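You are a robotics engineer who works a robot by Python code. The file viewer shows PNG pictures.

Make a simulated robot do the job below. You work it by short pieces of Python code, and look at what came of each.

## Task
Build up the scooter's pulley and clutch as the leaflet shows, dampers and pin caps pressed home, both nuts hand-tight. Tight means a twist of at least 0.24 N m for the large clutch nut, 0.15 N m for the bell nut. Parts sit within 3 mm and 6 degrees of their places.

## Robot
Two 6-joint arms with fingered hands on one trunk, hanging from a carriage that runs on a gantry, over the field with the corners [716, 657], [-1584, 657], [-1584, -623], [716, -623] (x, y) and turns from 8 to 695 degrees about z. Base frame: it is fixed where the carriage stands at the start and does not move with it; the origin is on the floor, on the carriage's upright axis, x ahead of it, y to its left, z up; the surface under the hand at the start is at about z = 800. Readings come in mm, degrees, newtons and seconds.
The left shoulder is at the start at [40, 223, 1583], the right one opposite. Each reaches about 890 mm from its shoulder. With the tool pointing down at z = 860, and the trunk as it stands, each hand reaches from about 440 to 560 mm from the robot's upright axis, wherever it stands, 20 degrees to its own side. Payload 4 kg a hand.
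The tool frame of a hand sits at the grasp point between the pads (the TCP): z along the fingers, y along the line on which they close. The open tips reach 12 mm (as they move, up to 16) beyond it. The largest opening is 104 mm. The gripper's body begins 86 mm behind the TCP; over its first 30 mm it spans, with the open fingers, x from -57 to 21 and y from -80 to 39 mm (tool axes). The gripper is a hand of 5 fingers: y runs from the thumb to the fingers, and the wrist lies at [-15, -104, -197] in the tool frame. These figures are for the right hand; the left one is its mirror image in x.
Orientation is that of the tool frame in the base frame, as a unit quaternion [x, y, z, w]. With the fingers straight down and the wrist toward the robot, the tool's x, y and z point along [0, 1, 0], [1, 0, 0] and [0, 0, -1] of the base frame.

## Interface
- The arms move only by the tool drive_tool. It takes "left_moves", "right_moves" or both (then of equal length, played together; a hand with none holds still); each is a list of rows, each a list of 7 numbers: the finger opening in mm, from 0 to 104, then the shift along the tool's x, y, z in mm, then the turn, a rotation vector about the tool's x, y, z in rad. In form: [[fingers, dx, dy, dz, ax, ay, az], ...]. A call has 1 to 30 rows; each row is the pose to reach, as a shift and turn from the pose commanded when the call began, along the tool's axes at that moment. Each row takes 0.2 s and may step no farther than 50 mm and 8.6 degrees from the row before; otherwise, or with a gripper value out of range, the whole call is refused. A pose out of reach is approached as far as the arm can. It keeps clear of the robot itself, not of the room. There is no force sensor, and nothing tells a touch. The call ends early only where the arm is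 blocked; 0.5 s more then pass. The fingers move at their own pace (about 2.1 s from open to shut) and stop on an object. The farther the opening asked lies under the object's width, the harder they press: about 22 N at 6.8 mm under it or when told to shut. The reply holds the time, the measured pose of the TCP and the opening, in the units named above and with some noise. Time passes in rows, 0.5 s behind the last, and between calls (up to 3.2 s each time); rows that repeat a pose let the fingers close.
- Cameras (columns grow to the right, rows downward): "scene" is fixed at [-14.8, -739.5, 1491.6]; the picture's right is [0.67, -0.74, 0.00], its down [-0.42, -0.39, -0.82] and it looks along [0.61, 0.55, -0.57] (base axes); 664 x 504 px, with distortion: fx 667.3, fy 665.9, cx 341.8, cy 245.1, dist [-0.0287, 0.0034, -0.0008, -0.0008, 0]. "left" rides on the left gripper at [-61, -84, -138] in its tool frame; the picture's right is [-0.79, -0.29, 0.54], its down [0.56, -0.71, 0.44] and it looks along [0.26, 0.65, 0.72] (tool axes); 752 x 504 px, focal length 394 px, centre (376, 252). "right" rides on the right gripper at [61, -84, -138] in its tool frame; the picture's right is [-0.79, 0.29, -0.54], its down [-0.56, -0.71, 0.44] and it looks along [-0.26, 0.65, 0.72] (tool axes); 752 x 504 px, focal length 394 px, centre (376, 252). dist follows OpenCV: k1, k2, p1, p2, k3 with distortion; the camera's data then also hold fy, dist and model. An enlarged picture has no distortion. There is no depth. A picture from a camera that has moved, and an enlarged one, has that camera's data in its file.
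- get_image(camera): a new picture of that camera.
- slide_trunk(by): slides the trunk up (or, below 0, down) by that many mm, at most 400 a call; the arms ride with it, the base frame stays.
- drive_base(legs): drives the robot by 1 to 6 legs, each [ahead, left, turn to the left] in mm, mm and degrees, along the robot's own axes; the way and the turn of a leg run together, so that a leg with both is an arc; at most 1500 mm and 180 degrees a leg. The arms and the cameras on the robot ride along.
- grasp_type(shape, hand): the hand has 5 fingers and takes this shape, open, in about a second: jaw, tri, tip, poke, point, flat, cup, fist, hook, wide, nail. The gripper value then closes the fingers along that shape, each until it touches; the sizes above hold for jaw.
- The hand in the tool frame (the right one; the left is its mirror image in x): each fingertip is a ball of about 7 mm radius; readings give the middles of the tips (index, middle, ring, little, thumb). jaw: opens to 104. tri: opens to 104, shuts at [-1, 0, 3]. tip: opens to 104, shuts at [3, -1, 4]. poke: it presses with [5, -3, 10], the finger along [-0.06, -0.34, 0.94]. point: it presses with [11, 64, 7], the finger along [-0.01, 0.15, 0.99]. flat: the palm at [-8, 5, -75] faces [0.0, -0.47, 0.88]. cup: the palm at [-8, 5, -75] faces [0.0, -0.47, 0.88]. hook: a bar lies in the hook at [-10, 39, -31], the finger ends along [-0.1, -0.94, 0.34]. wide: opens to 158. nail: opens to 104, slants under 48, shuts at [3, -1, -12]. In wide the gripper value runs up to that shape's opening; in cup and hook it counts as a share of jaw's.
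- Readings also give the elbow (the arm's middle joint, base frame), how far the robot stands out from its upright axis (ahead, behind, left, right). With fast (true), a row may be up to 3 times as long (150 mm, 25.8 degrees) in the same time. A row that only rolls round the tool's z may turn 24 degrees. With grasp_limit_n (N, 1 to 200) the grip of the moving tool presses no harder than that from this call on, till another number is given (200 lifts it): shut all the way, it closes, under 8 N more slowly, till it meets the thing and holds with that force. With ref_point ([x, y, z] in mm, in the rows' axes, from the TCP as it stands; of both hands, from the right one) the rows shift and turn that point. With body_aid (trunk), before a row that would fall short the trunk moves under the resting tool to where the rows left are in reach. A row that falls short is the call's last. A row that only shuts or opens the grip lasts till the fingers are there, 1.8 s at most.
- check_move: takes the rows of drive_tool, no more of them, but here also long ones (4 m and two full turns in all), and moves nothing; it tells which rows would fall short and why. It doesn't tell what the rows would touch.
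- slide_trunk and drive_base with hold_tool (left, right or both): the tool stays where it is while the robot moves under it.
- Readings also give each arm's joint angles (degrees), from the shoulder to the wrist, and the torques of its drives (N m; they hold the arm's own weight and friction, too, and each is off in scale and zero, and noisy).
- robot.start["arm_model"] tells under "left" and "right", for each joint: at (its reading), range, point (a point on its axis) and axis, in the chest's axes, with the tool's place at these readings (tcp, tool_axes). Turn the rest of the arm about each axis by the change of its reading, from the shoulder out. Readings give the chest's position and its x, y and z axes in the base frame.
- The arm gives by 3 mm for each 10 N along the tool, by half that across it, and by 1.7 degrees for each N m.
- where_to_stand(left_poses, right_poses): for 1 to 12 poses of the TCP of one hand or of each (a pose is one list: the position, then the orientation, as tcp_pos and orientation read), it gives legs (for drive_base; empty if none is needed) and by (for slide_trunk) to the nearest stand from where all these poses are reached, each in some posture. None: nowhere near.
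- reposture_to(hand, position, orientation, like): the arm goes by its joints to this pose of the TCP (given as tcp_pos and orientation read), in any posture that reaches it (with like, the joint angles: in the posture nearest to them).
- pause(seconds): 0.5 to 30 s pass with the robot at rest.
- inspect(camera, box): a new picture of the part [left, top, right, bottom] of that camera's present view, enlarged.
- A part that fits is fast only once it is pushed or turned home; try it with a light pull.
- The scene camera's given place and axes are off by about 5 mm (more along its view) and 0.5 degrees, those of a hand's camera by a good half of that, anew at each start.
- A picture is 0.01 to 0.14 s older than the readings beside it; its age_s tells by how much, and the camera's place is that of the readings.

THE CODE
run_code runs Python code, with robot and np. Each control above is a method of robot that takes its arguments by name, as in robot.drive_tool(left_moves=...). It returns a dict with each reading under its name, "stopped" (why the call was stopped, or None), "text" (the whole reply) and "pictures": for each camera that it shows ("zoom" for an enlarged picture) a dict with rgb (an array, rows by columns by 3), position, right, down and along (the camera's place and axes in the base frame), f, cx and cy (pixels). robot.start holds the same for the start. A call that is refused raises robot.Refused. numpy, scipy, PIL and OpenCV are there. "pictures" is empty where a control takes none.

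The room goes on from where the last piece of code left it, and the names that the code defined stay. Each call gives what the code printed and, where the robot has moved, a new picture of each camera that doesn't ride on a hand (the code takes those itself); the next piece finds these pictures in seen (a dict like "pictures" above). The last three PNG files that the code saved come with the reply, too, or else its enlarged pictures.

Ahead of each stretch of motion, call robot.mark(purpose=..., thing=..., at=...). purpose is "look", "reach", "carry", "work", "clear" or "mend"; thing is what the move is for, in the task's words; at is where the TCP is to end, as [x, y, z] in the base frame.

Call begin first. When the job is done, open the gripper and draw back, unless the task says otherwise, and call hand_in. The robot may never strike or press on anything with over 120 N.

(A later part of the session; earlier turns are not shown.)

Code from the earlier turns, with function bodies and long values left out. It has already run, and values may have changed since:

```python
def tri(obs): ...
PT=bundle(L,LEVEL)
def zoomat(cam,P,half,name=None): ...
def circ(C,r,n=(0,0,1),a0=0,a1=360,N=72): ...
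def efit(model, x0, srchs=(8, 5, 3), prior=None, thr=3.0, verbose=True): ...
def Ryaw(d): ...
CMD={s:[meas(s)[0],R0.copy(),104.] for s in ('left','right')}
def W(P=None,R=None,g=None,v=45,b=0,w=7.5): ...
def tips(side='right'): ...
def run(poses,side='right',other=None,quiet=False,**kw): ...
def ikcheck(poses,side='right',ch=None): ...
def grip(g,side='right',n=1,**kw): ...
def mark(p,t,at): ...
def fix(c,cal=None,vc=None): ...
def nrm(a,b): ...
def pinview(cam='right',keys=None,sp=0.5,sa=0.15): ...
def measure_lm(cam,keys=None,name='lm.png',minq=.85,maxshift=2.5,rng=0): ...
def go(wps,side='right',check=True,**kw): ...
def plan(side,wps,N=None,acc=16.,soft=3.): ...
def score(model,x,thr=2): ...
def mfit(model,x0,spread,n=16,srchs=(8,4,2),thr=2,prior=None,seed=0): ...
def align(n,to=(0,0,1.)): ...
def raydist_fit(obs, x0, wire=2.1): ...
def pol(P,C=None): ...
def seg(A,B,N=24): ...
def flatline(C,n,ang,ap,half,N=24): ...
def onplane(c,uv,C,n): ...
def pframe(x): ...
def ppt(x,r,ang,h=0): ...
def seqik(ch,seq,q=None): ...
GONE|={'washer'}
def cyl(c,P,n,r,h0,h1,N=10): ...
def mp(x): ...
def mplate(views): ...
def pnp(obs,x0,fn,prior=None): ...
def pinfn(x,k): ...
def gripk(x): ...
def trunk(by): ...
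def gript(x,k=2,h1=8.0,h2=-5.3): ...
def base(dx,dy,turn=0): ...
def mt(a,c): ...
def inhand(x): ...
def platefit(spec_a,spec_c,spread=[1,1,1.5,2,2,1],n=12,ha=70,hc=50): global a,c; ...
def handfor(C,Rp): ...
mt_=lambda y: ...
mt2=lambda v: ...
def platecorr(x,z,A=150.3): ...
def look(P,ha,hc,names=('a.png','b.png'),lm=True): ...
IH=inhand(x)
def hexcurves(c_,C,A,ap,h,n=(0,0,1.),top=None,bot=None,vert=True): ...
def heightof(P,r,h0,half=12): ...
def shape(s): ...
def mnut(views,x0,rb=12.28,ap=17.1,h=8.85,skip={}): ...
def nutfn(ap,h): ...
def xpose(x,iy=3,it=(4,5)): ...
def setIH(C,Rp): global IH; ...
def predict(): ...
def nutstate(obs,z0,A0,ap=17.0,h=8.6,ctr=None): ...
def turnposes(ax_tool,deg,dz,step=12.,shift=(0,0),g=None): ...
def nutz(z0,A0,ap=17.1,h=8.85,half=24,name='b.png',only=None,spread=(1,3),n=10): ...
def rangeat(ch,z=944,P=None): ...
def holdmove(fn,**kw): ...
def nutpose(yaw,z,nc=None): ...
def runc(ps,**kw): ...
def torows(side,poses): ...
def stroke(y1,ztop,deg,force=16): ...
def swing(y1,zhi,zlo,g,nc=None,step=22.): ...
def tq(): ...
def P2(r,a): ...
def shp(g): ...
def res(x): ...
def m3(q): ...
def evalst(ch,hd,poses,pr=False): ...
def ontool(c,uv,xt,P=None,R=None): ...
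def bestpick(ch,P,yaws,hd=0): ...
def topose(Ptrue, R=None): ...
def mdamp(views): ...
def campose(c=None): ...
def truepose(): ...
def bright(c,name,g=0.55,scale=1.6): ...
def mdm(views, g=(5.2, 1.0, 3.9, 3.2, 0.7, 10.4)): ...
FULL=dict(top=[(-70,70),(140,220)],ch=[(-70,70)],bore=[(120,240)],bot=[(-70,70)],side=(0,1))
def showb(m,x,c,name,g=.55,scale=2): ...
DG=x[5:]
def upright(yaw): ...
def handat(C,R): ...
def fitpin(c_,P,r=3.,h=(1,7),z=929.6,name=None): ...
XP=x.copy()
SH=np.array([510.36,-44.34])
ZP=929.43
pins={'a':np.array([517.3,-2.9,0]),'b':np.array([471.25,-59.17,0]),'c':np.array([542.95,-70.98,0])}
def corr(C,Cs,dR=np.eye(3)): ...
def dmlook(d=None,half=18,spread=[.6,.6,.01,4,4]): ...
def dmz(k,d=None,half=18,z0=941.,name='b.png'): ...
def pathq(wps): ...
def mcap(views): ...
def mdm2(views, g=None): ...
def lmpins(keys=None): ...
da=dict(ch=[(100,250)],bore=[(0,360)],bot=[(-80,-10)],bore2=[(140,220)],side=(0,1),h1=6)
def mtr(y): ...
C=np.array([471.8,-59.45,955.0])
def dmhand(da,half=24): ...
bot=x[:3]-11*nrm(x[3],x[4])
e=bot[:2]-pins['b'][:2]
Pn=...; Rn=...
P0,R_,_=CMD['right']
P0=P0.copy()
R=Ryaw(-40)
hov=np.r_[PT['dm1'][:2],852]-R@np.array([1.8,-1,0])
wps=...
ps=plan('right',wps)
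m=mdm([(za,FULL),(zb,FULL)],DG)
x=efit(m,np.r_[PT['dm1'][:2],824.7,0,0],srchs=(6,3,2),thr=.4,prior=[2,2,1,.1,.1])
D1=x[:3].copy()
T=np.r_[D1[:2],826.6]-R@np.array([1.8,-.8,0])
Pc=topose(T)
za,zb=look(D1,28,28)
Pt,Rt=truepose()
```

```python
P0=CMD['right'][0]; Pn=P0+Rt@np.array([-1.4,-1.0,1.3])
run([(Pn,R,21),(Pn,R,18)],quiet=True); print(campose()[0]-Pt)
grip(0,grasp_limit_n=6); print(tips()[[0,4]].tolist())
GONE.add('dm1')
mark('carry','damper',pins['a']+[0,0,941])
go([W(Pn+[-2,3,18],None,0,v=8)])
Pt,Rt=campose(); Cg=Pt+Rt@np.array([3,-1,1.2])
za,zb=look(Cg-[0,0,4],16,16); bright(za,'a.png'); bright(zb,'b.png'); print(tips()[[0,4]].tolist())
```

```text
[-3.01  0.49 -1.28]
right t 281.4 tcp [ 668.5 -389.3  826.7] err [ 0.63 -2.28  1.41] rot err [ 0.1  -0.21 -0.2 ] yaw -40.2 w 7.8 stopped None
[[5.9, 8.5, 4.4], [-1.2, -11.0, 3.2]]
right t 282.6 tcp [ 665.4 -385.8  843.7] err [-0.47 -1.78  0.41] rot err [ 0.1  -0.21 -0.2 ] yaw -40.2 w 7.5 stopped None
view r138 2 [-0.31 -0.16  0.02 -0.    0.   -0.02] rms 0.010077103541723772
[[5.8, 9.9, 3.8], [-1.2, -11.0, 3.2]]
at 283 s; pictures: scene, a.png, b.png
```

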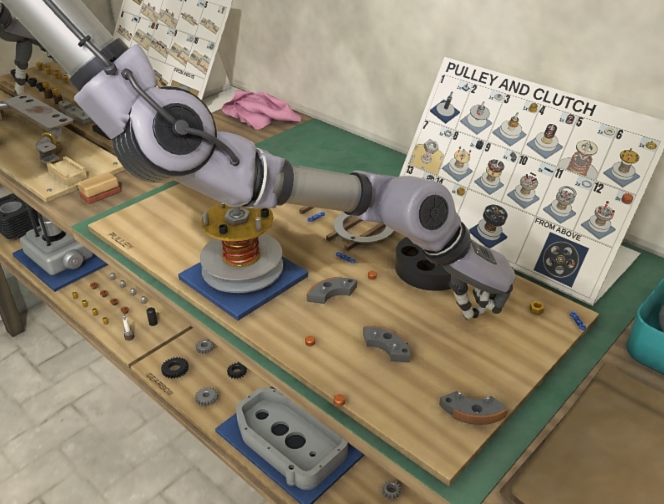

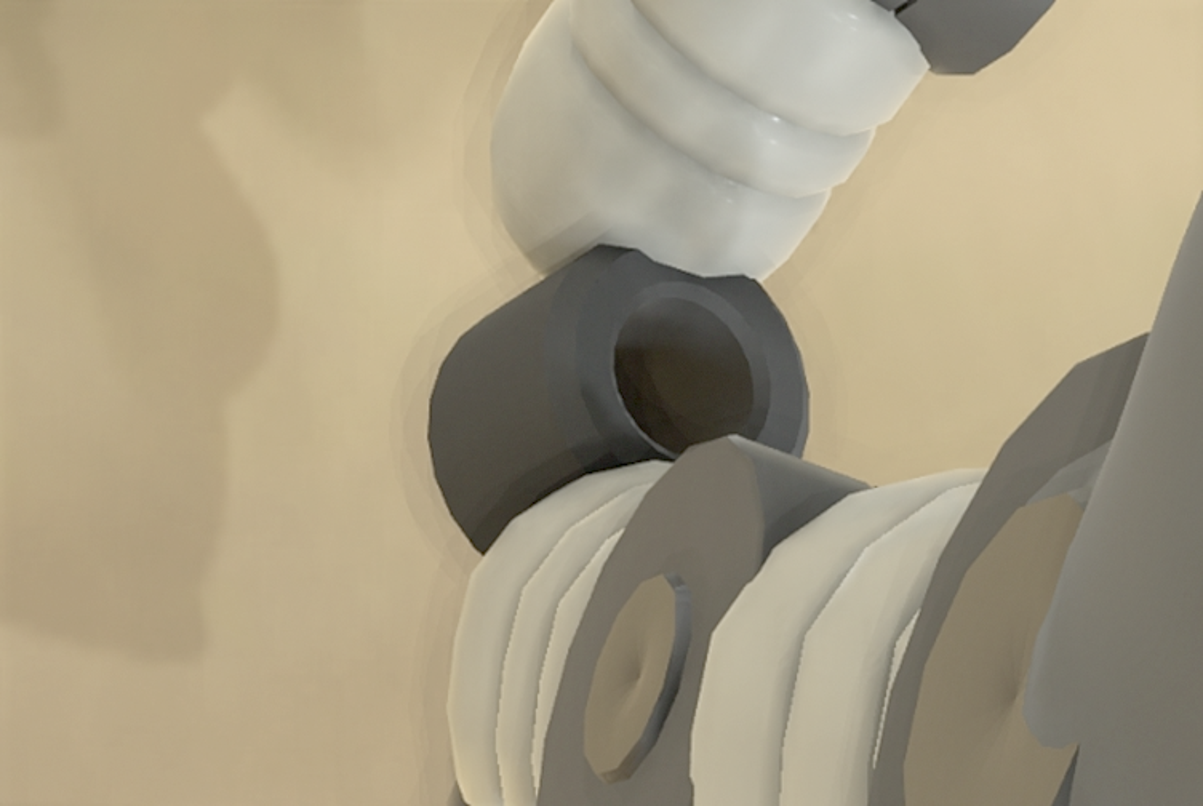

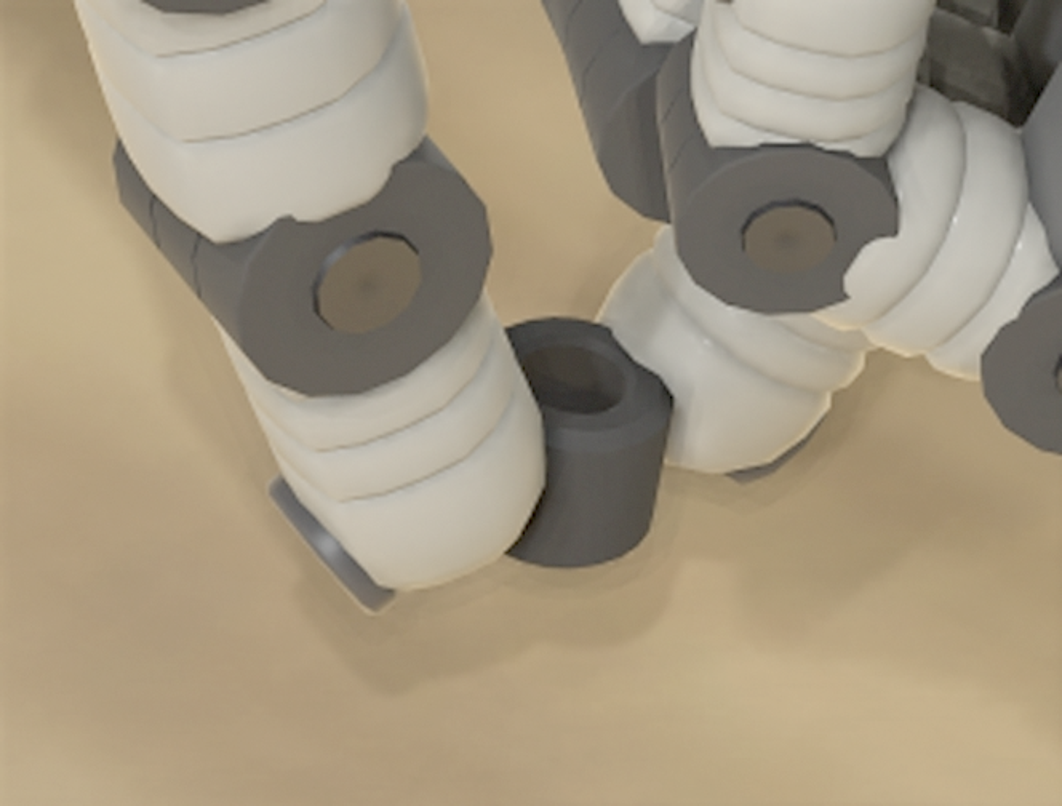

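```python
A,B=fix(za),fix(zb)
Ct,e=tri([(A,(690/1.6,365/1.6)),(B,(573/1.6,375/1.6))]); Pt,Rt=truepose(); print(Ct,e,Rt.T@(Ct-Pt))
da=dict(ch=[(150,200)],bore=[(150,280)],bot=[(-80,10)],side=(0,1),h0=4); da['in']=[(150,300)]
db=dict(bore=[(140,220)],top=[(170,220)],ch=[(0,60)],bot=[(-20,70)],side=(0,),h0=5); db['in']=[(-10,60)]
m=mdm2([(za,da),(zb,db)]); 
x=mfit(m,np.r_[Ct,0,0],[.3,.3,.3,5,5],n=24,srchs=(8,4,2),thr=.4); showb(m,x,za,'a.png',scale=1.3); showb(m,x,zb,'b.png',scale=1.3)
setIH(x[:3],align((0,0,1.),nrm(x[3],x[4]))); print(IH[0],IH[1][:,2])
R=upright(5); H1=handat(pins['a']+[0,0,953],R); P0=CMD['right'][0].copy(); print(H1)
wps=[W(P0+[-25,35,60],None,0,b=30),W(np.array([590,-150,985.]),Ryaw(-15),0,b=60),W(H1+[45,-10,48],R,0,b=30),W(H1+[0,0,40],R,0,b=14),W(H1,R,0,v=12)]
pathq(wps)
```

```text
[ 666.79 -384.12  842.51] [0.036378820566471376, 0.036378820566533535] [1.6  0.94 2.14]
  score 0.69 [ 666.54 -383.94  842.71    1.88   -1.64]
  score 0.69 [ 666.54 -383.94  842.71    1.88   -1.66]
  score 0.69 [ 666.54 -383.94  842.71    1.87   -1.64]
[1.56 0.63 1.94] [ 0.    0.04 -1.  ]
[516.72  -4.53 954.91]
[ 663. -381.  849.] -40 [ 12.  32.   0.  51.  14. -35.  32.] 0.0
[ 656. -370.  867.] -40 [  6.  34.   0.  61.  13. -40.  37.] 0.0
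[ 644. -350.  896.] -40 [ -1.  36.   0.  75.  12. -47.  43.] 0.0
[ 632. -315.  917.] -36 [ -8.  38.   0.  87.  13. -50.  45.] 0.0
[ 622. -276.  933.] -31 [-13.  38.   0.  96.  12. -53.  45.] 0.0
[ 612. -237.  949.] -26 [-17.  38.   0. 105.  12. -56.  43.] 0.0
[ 602. -198.  965.] -21 [-19.  36.   0. 112.  11. -59.  40.] 0.0
[ 593. -158.  979.] -16 [-20.  32.   0. 119.  10. -63.  35.] 0.0
[ 583. -117.  989.] -10 [-21.  26.   0. 124.   9. -66.  27.] 0.0
[574. -75. 995.] -4 [-21.  18.   0. 129.   7. -68.  16.] 0.0
[ 565.  -33. 1000.] 2 [-21.   8.   0. 132.   6. -71.   3.] 0.0
[540. -10. 999.] 5 [-25.   2.   0. 135.   4. -71.  -4.] 0.0
[521.  -6. 993.] 5 [-29.  -0.   0. 137.   4. -68.  -5.] 0.0
[517.  -5. 983.] 5 [-30.  -0.   0. 135.   3. -66.  -6.] 0.0
[517.  -5. 971.] 5 [-30.  -0.   0. 133.   4. -64.  -6.] 0.0
[517.  -5. 961.] 5 [-30.  -0.   0. 132.   4. -62.  -6.] 0.0
[517.  -5. 956.] 5 [-31.  -0.   0. 131.   4. -61.  -6.] 0.0
[517.  -5. 955.] 5 [-31.  -0.   0. 130.   4. -61.  -6.] 0.0
every row is in reach
at 283 s; pictures: scene, a.png, b.png
```

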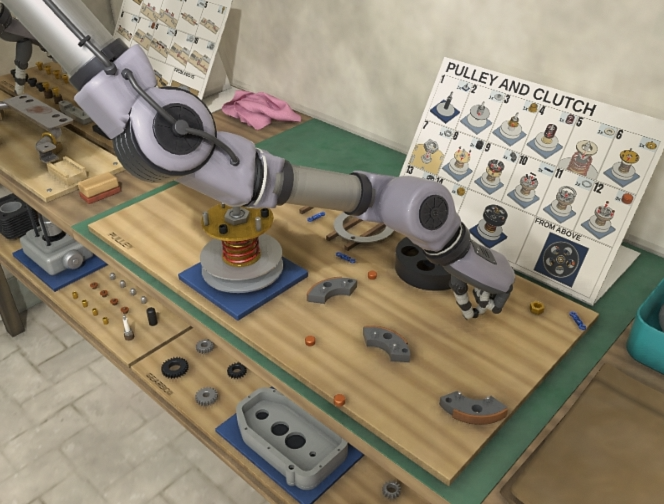

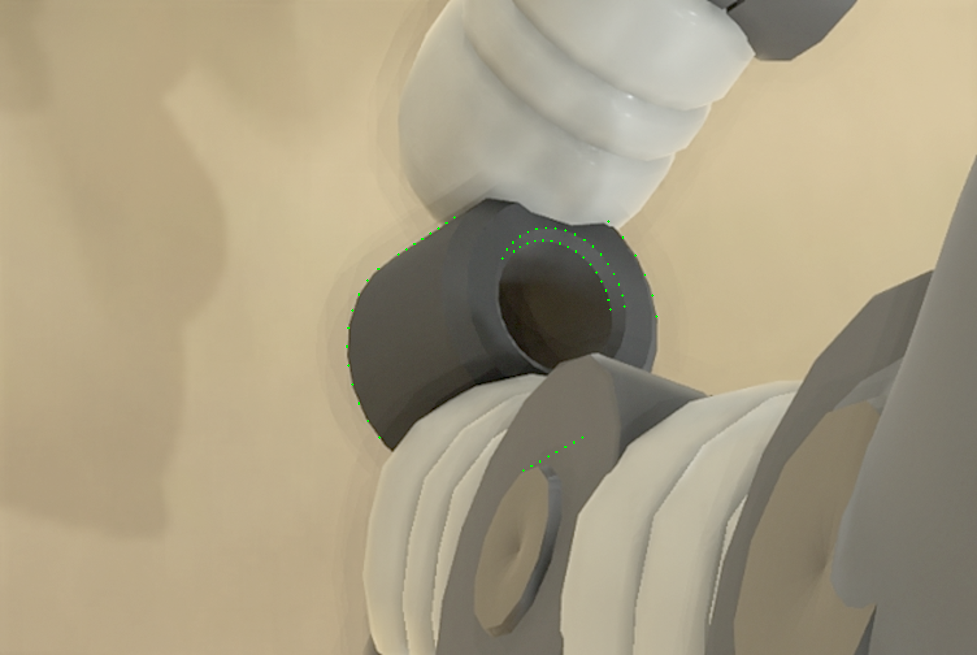

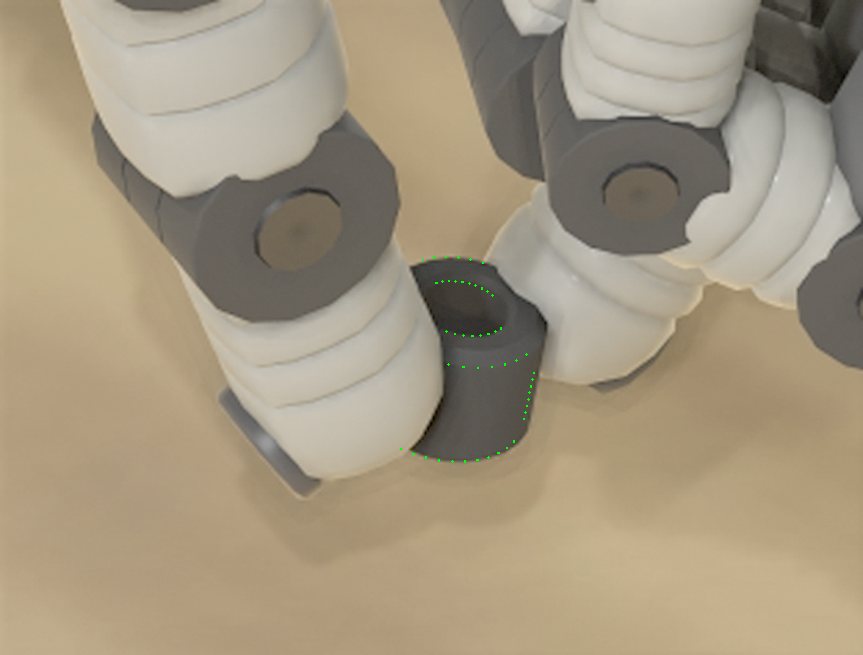

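```python
print('little DIP',ontool(zb,(788/1.6,237/1.6),-50,Pt,Rt),'mid DIP low',ontool(zb,(655/1.6,217/1.6),-14,Pt,Rt),tips())
R=upright(20); H1=handat(pins['a']+[0,0,953],R)
wps=[W(P0+[-25,35,60],None,0,b=30),W(np.array([590,-150,985.]),Ryaw(-8),0,b=60),W(H1+[45,-5,46],R,0,b=30),W(H1+[0,0,38],R,0,b=14),W(H1,R,0,v=12)]
go(wps)
g=measure_lm('right',name=None,maxshift=4,rng=3,minq=.93); pinview(sp=.8,sa=.12)
pr=predict(); za,zb=look(pr[0]-[0,0,8],20,22,lm=False)
db=dict(bore=[(140,220)],ch=[(10,60)],bot=[(0,70)],side=(0,),h0=5); db['in']=[(10,60)]
m=mdm2([(za,da),(zb,db)]); x=mfit(m,np.r_[pr[0],pr[2],pr[3]],[.3,.3,.3,3,3],n=12,srchs=(8,4,2),thr=.4); showb(m,x,za,'a.png',scale=1.3); showb(m,x,zb,'b.png',scale=1.3); print(pr)
```

```text
little DIP [-50.    -8.99 -53.79] mid DIP low [-14.    -1.93 -23.95] [[  5.8   9.9   3.8]
 [-10.   -3.7 -59.3]
 [-26.5  -5.  -66. ]
 [-43.2  -7.7 -70.5]
 [ -1.2 -11.    3.2]]
right t 286.4 tcp [519.2  -6.2 957. ] err [ 2.04 -1.58  2.09] rot err [ 0.14  0.16 -0.21] yaw 19.8 w 6.9 stopped None
view r139 1 [ 0.04 -0.06  0.08 -0.01 -0.01  0.  ] rms 0.0025990112433097417
  score 0.65 [517.22  -3.3  955.3    0.86  -0.23]
  score 0.65 [517.21  -3.3  955.31   0.92  -0.17]
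  score 0.64 [517.21  -3.3  955.31   0.88  -0.24]
(array([517.63,  -3.56, 955.17]), np.float64(59.93144692933524), np.float64(0.13073415856882703), np.float64(-0.004323021763553646))
at 286 s; pictures: scene, a.png, b.png
```

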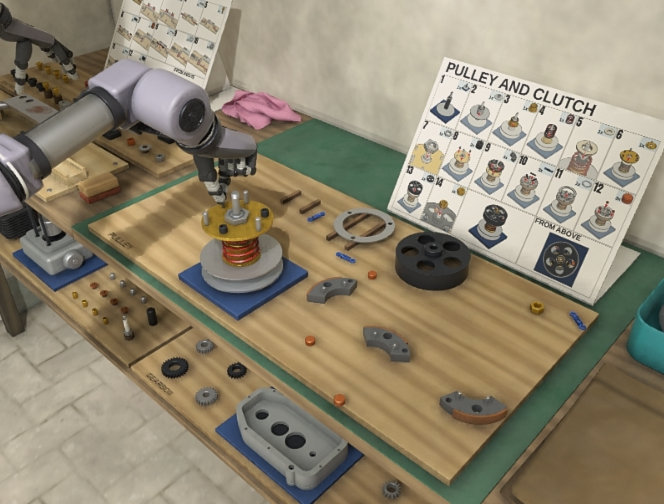

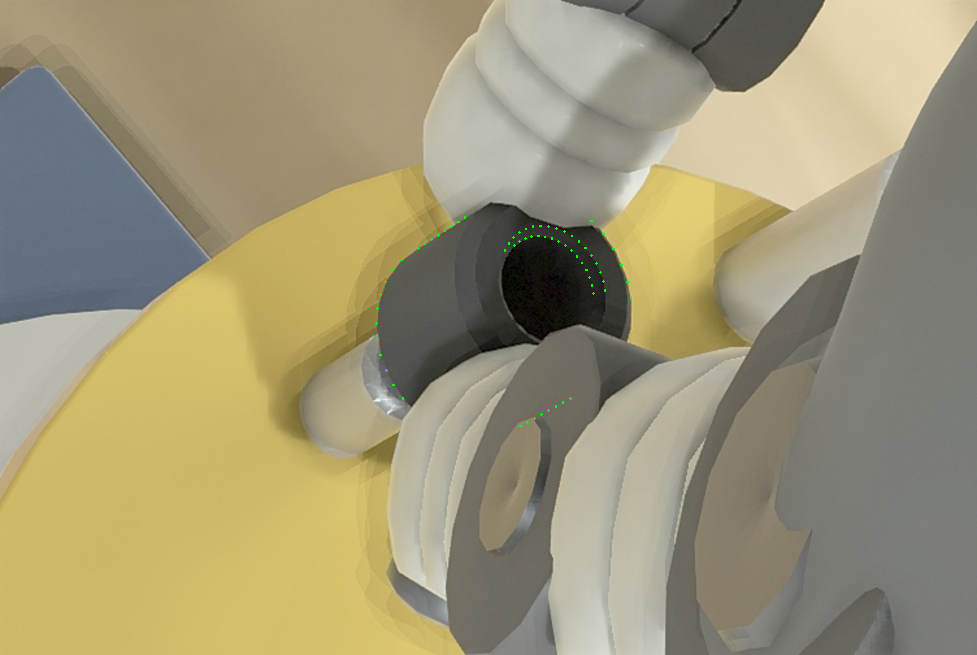

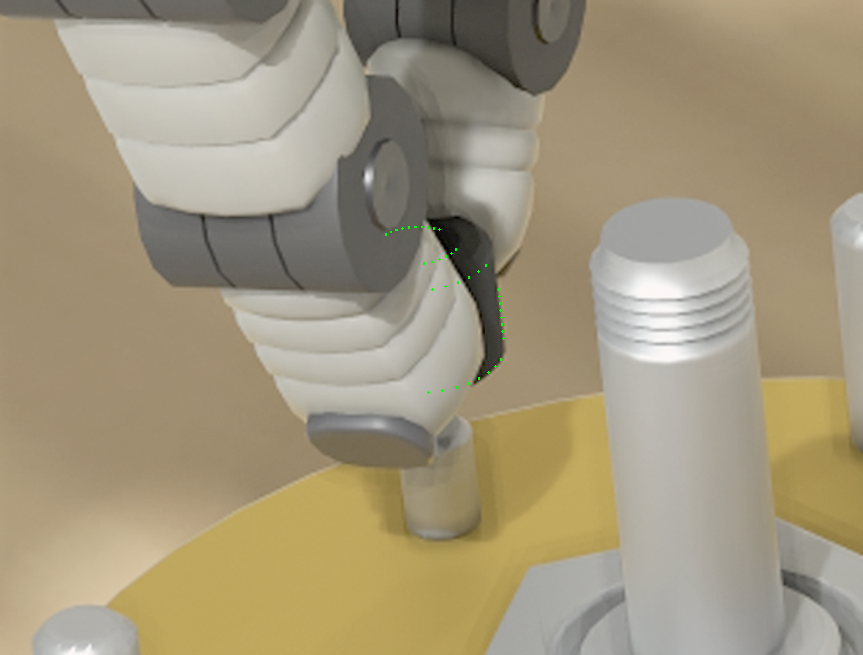

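```python
zr=zoomat('right',np.r_[SH,935]+[0,15,0],62)
m=mplate([(zr,dict(tall=(1,),top=[(100,200)]))])
def mtr(y): return m(np.r_[XP[:3]+y,XP[3:]])+cyl(zr,pins['a']+[0,0,ZP]+y,np.array([0,0,1.]),3,.5,6,N=8)+[(zr,circ(np.r_[SH,976.6]+y,4.86,N=24))]
y=efit(mtr,np.zeros(3),srchs=(5,3,2),thr=1); showb(mtr,y,zr,'b.png',g=.9,scale=1.3)
print(fitpin(za,pins['a'],h=(.5,6),z=ZP-.3,name='a.png'),pins['a'])
```

```text
[-0.25 -0.13  0.62] n 78 med 0.25
[517.28  -3.08] n 33 med 0.25
[517.28  -3.08] [517.3  -2.9   0. ]
at 286 s; pictures: b.png, a.png
```

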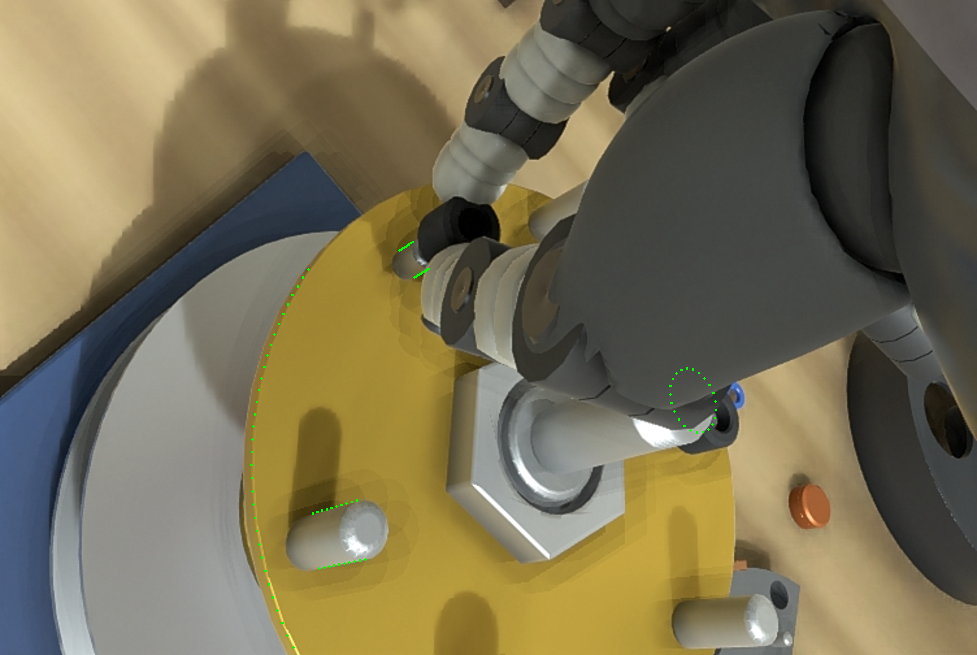

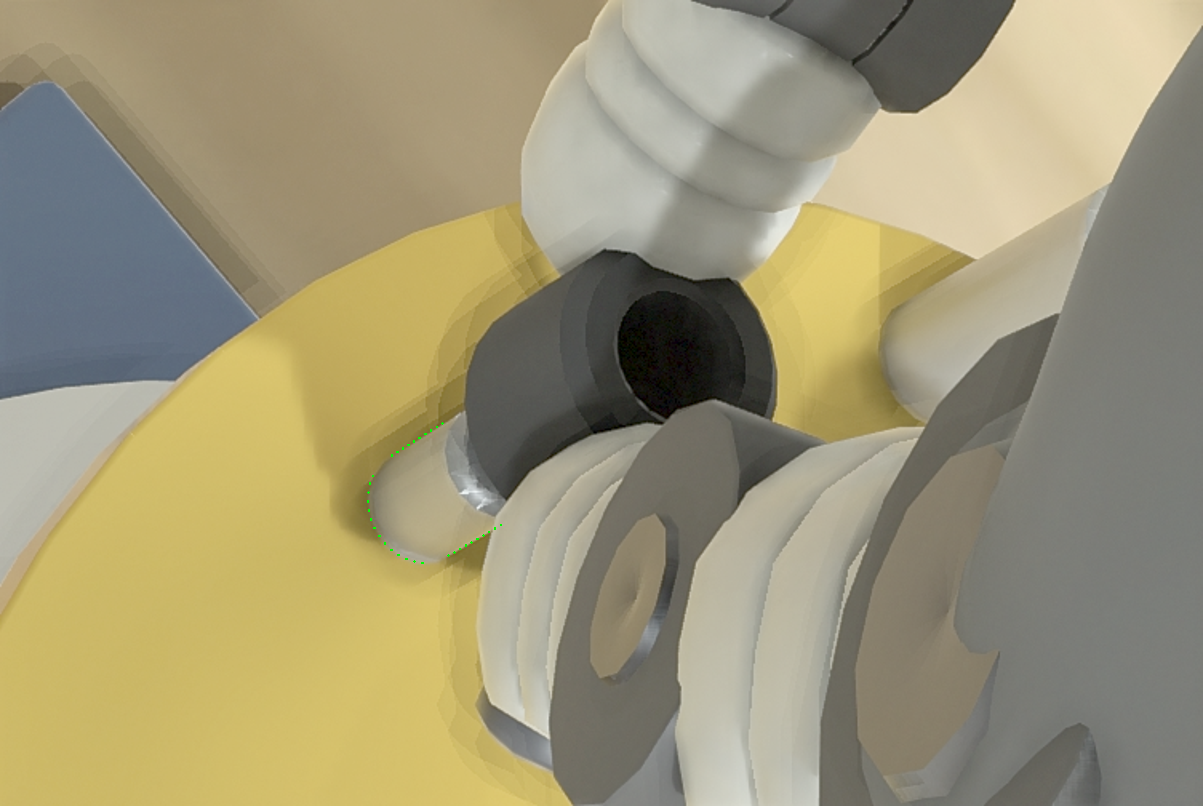

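```python
setIH(x[:3],align((0,0,1.),nrm(x[3],x[4])))
bot=x[:3]-11*nrm(x[3],x[4]); Pn,Rn=corr(bot,np.array([517.28,-3.08,939.0])); go([W(Pn,Rn,0,v=4)])
def dmrel(k,da):
    pr=predict(); za=zoomat('right',pr[0]-[0,0,8],20)
    m=mdm2([(za,da)]); x=mfit(m,np.r_[pr[0],pr[2],pr[3]],[.3,.3,.01,3,3],n=10,srchs=(8,4,2),thr=.4,prior=[2,2,.01,30,30]); showb(m,x,za,'a.png',scale=1.3); return x,za
x,za=dmrel('a',da); pp=fitpin(za,pins['a'],h=(.3,3),z=ZP-.3,name='b.png')
bot=x[:3]-11*nrm(x[3],x[4]); e=bot[:2]-pp; print('bottom',bot,'off',e)
if np.linalg.norm(e)<1.5:
    Pn,Rn=corr(bot,np.r_[pp*.7+bot[:2]*.3,938.2]); go([W(Pn,Rn,0,v=2),W(Pn-[0,0,7.2],Rn,0,v=2.5)])
    x,za=dmrel('a',da); print(tips()[[0,4]].tolist())
```

```text
right t 287.3 tcp [517.2  -5.4 952.4] err [-0.19 -0.96  2.79] rot err [ 0.04  0.22 -0.21] yaw 19.8 w 6.9 stopped None
  score 0.76 [515.77  -3.12 948.28   0.18  -0.09]
  score 0.76 [515.77  -3.12 948.28   0.2   -0.11]
  score 0.76 [515.77  -3.12 948.29   0.23  -0.1 ]
[516.8   -3.16] n 25 med 0.32
bottom [515.73  -3.1  937.28] off [-1.07  0.06]
right t 288.4 tcp [518.5  -5.6 944.4] err [ 0.36 -1.12  1.08] rot err [ 0.07  0.06 -0.05] yaw 19.9 w 7.5 stopped None
  score 0.75 [517.94  -2.8  943.41   1.61   0.25]
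  score 0.75 [517.94  -2.8  943.42   1.65   0.25]
  score 0.75 [517.94  -2.8  943.41   1.6    0.24]
[[5.8, 9.9, 3.8], [-0.1, -11.5, 2.8]]
at 288 s; pictures: scene, b.png, a.png
```

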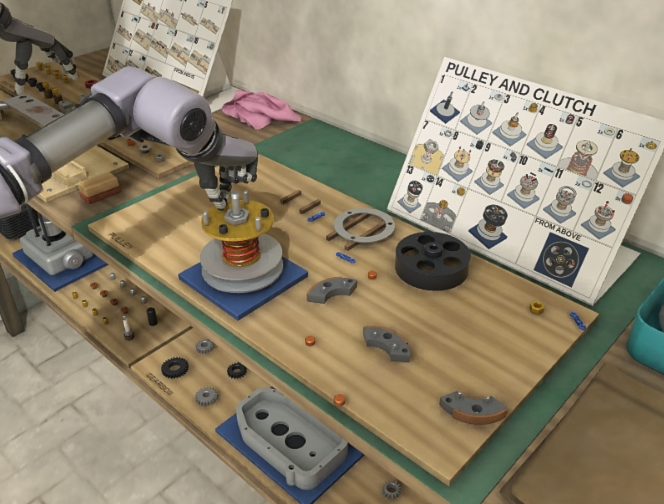

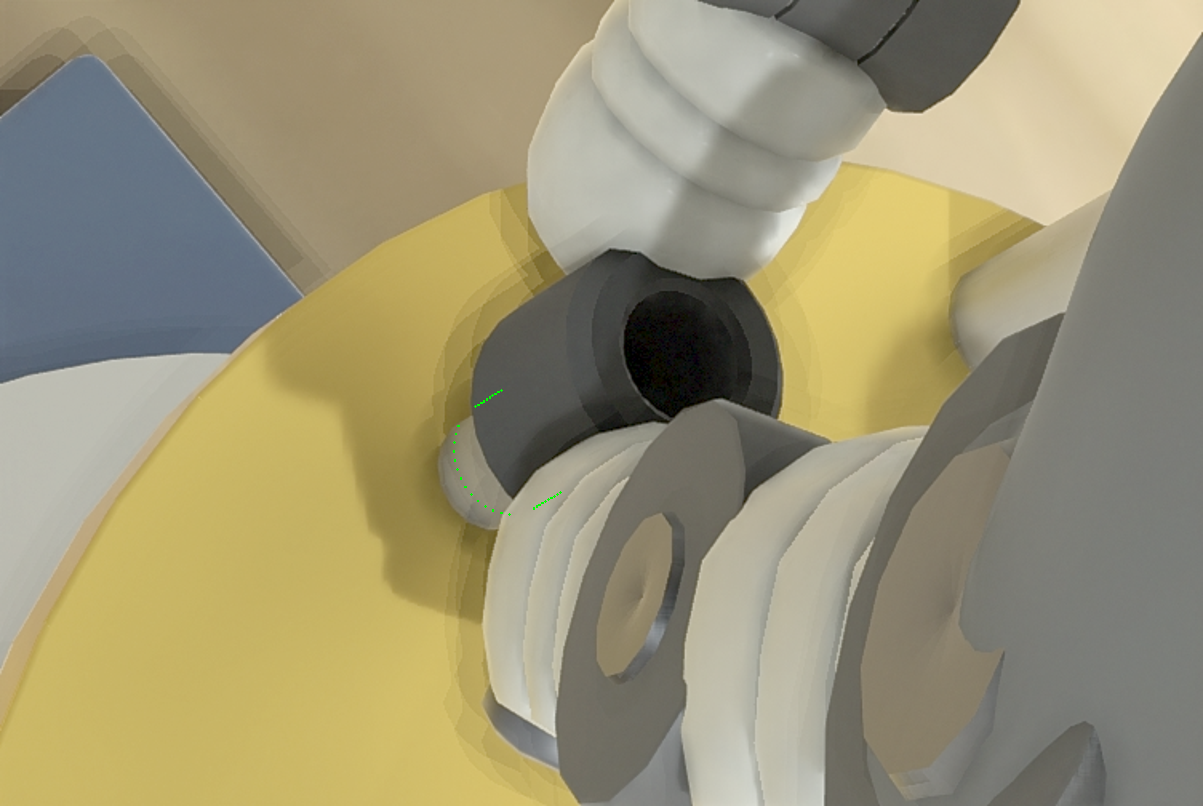

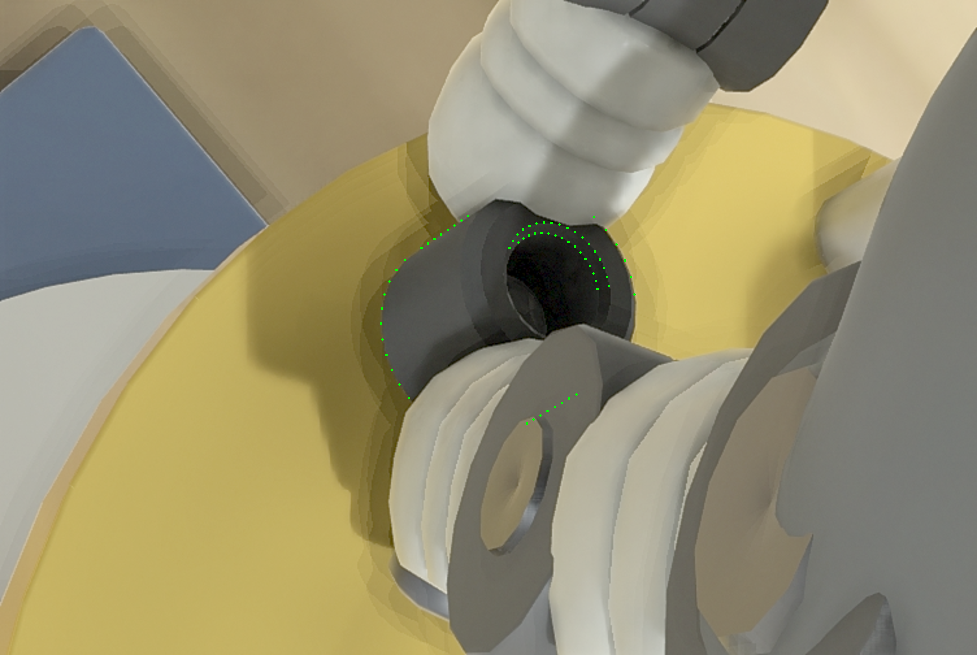

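```python
grip(19,quiet=True)
R=Ryaw(20); PRESSC=np.array([2.8,-1.,0])
def pressP(k,z,R): return pins[k]+[0,0,z]-R@PRESSC
off=np.array([-.5,1.0,-1.5])
mark('work','damper',pressP('a',953,R))
go([W(pressP('a',960,R)+off,R,19,v=12)]); grip(0,grasp_limit_n=15)
x0=dmz('a',FULL,name='a.png'); print(tips()[[0,4]].tolist())
g=measure_lm('right',name=None,maxshift=4,rng=3,minq=.93); print(g)
zr=zoomat('right',pins['a']+[0,0,943],30,'c.png')
```

```text
right t 291.2 tcp [518.9  -4.1 960.2] err [0.2  0.09 1.7 ] rot err [ 0.25 -0.04 -0.21] yaw 19.8 w 17.6 stopped None
right t 292.5 tcp [519.1  -4.3 960.3] err [ 0.4  -0.11  1.8 ] rot err [ 0.12 -0.23 -0.37] yaw 19.6 w 0.0 stopped None
  score 0.76 [517.3   -3.06 941.76   0.2   -0.11]
  score 0.76 [517.4   -2.91 941.66   0.07  -0.17]
  score 0.76 [517.41  -2.9  941.65   0.17  -0.09]
[[6.3, 1.7, 4.0], [-0.9, -6.4, 2.9]]
{'sh1piv': [-1.2, -0.0]}
at 292 s; pictures: scene, a.png, c.png
```

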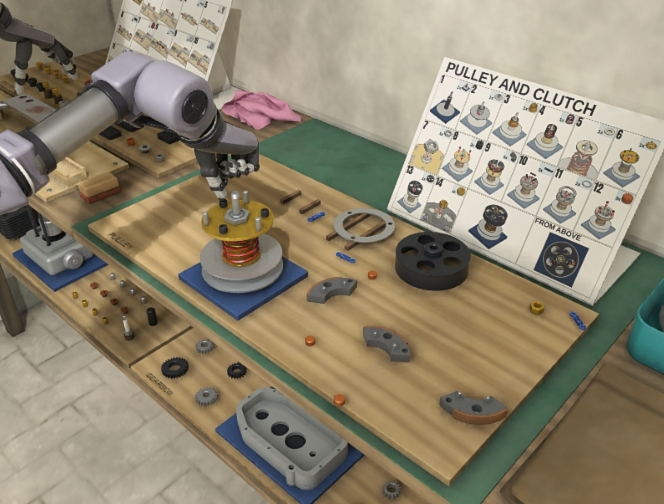

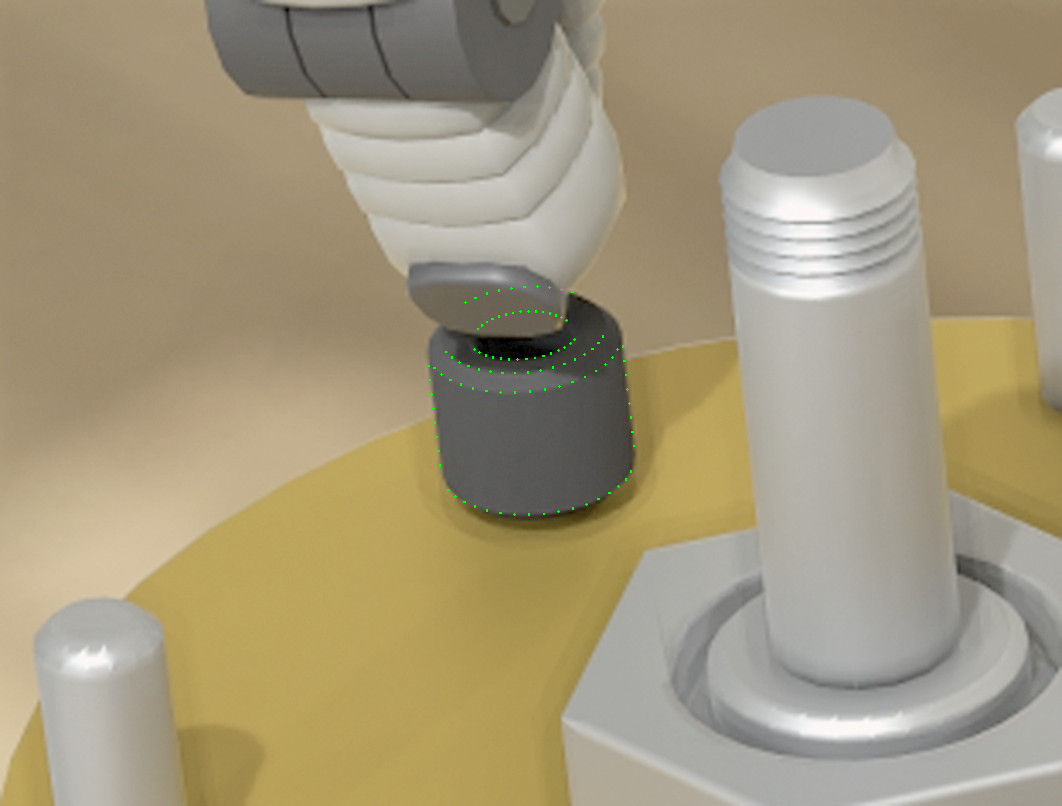

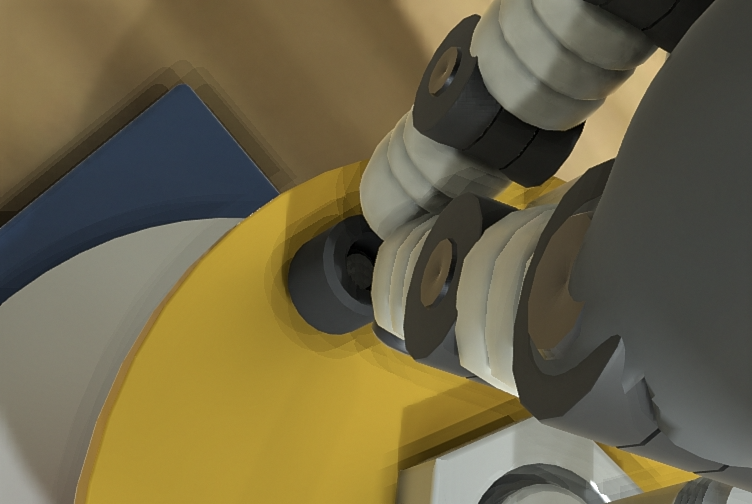

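```python
PRESSC=np.array([2.7,-2.3,0])
Pn=pressP('a',945.5,R)+[-.3,.5,0]
go([W(Pn+[0,0,9],R,0,v=5),W(Pn,R,0,v=3)])
LOW=dict(bot=[(-70,70)],side=(0,1),h0=4,ch=[(-60,60)])
x0=dmz('a',LOW,name='a.png'); print(tips()[[0,4]].tolist(),tq())
```

```text
right t 294.0 tcp [523.1  -4.1 948.9] err [3.02 0.05 3.4 ] rot err [ 0.24 -0.45 -0.21] yaw 19.8 w 0.0 stopped None
  score 0.94 [517.25  -2.9  940.41   0.02  -0.21]
  score 0.92 [517.29  -2.89 940.41   0.13  -0.33]
  score 0.92 [517.28  -2.89 940.4    0.09  -0.37]
[[5.1, -2.7, 2.5], [-5.3, 0.9, 1.7]] [-1.65, 2.5, 1.9, 6.38, -0.7, -0.25, -0.08]
at 294 s; pictures: scene, a.png
```

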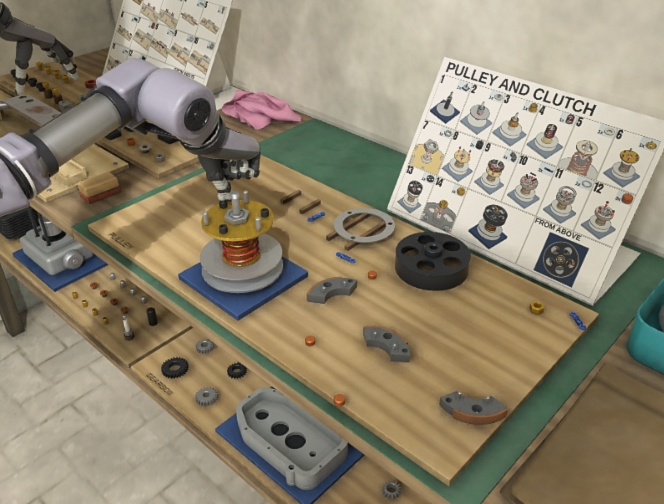

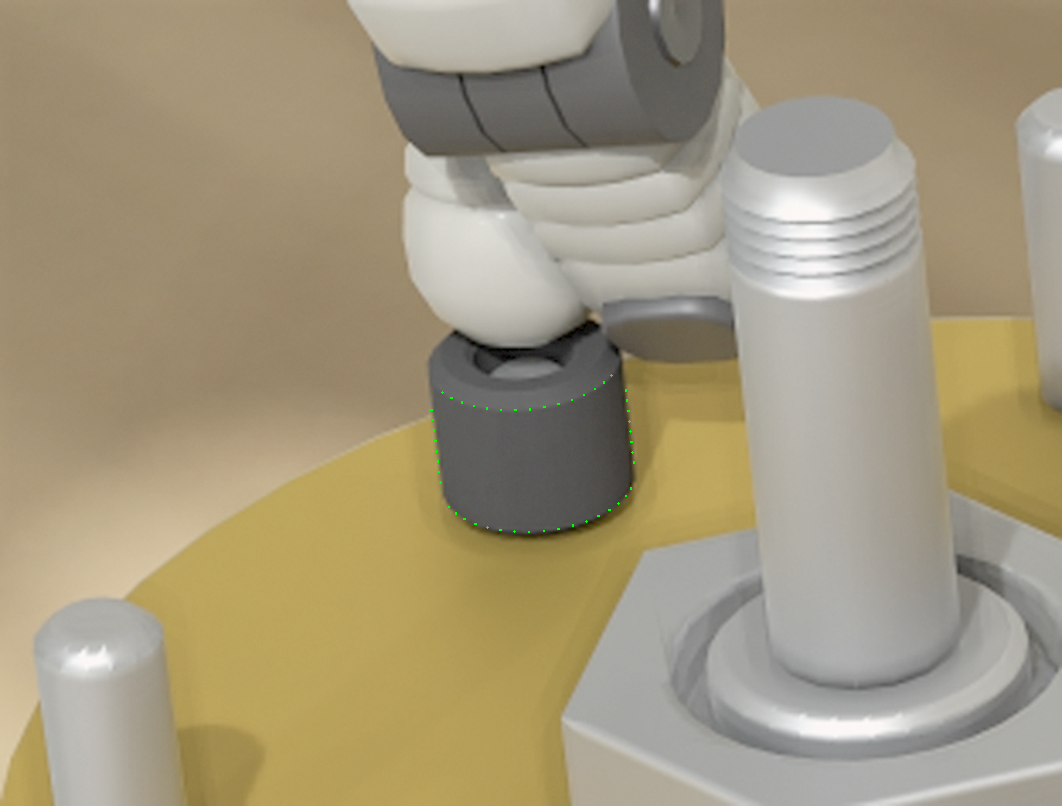

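```python
def pullcheck(k,R,off=np.zeros(3),zg=942.6,g=20):
    P0=CMD['right'][0].copy(); Pg=pins[k]+[0,0,zg]-R@np.array([2.2,-1,0])+off
    go([W(np.r_[Pg[:2],958],R,8,v=8)],quiet=True); grip(g,quiet=True)
    go([W(Pg,R,g,v=8)]); grip(0,grasp_limit_n=2.5); print(tips()[[0,4]].tolist())
    go([W(Pg+[0,0,5],R,0,v=2.5)]); print(tips()[[0,4]].tolist())
pullcheck('a',R,off=np.array([-.6,.6,-1.5]))
x0=dmz('a',dict(bot=[(0,70)],side=(0,),h0=4,ch=[(10,60)]),name='a.png'); zr=zoomat('right',pins['a']+[0,0,940],24,'c.png')
```

```text
right t 299.4 tcp [520.   -3.6 943.2] err [1.61 0.43 2.1 ] rot err [ 0.22 -0.29 -0.21] yaw 19.8 w 21.1 stopped None
right t 300.7 tcp [519.9  -3.7 943.2] err [1.51 0.33 2.1 ] rot err [ 0.22 -0.29 -0.21] yaw 19.8 w 8.1 stopped None
[[6.1, 9.6, 3.7], [0.0, -12.0, 2.9]]
right t 301.6 tcp [519.   -4.5 948.5] err [ 0.61 -0.47  2.4 ] rot err [ 0.22 -0.29 -0.21] yaw 19.8 w 6.3 stopped None
[[6.2, 7.7, 4.2], [0.5, -10.4, 3.3]]
  score 0.76 [517.29  -2.9  940.4    0.84  -0.12]
  score 0.73 [517.29  -2.89 940.51   3.08   2.74]
  score 0.72 [517.29  -2.91 941.18   0.68  -0.36]
at 302 s; pictures: scene, a.png, c.png
```

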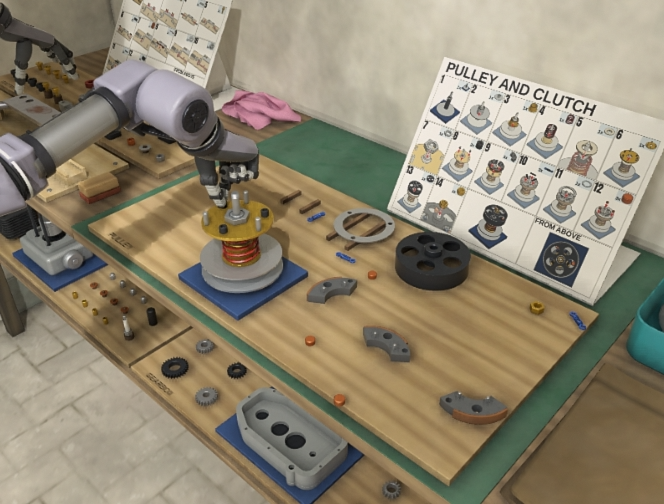

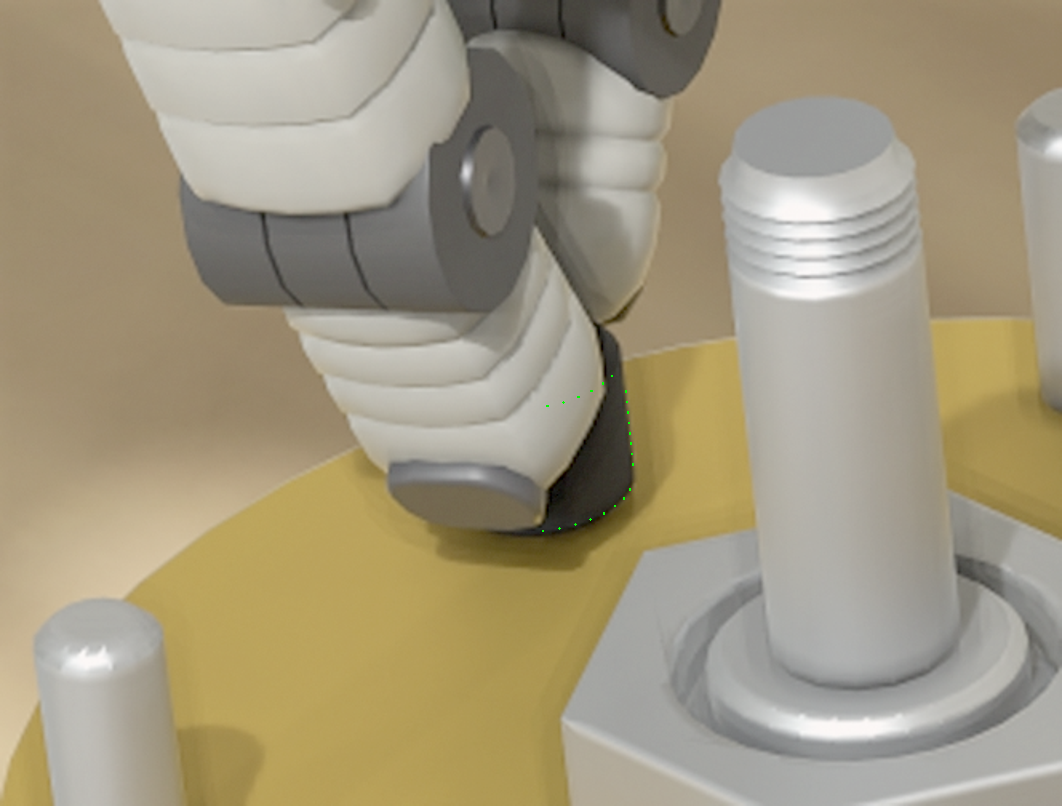

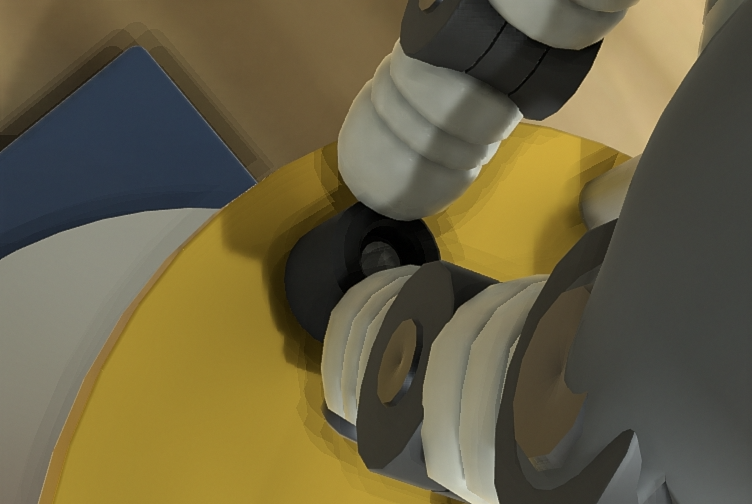

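```python
R=Ryaw(8); PRESSC=np.array([3,-1.5,0])
mark('work','damper',pressP('c',950,R))
P0=CMD['right'][0].copy(); off=np.array([-.8,.5,0])
go([W(P0+[2,0,27],None,3,b=12),W(np.array([548,-35,975.]),Ryaw(14),3,b=20),W(pressP('c',968,R)+off,R,3,b=8),W(pressP('c',955,R)+off,R,3,v=6),W(pressP('c',945.5,R)+off,R,3,v=3)],grasp_limit_n=15)
x0=dmz('c',LOW,name='a.png'); print(tips()[[0,4]].tolist(),tq())
```

```text
right t 304.0 tcp [544.5 -73.7 948.8] err [ 0.45 -0.46  3.3 ] rot err [0.4  0.11 0.03] yaw 8.0 w 3.7 stopped None
  score 0.71 [543.15 -70.98 940.41   0.79   0.52]
  score 0.64 [542.95 -70.98 940.44  -0.67   0.7 ]
  score 0.64 [542.96 -70.98 940.44  -0.72   0.57]
[[6.2, 7.7, 4.2], [0.3, -10.1, 2.9]] [1.72, 5.64, 2.07, 6.49, -0.74, 0.57, -0.03]
at 304 s; pictures: scene, a.png
```

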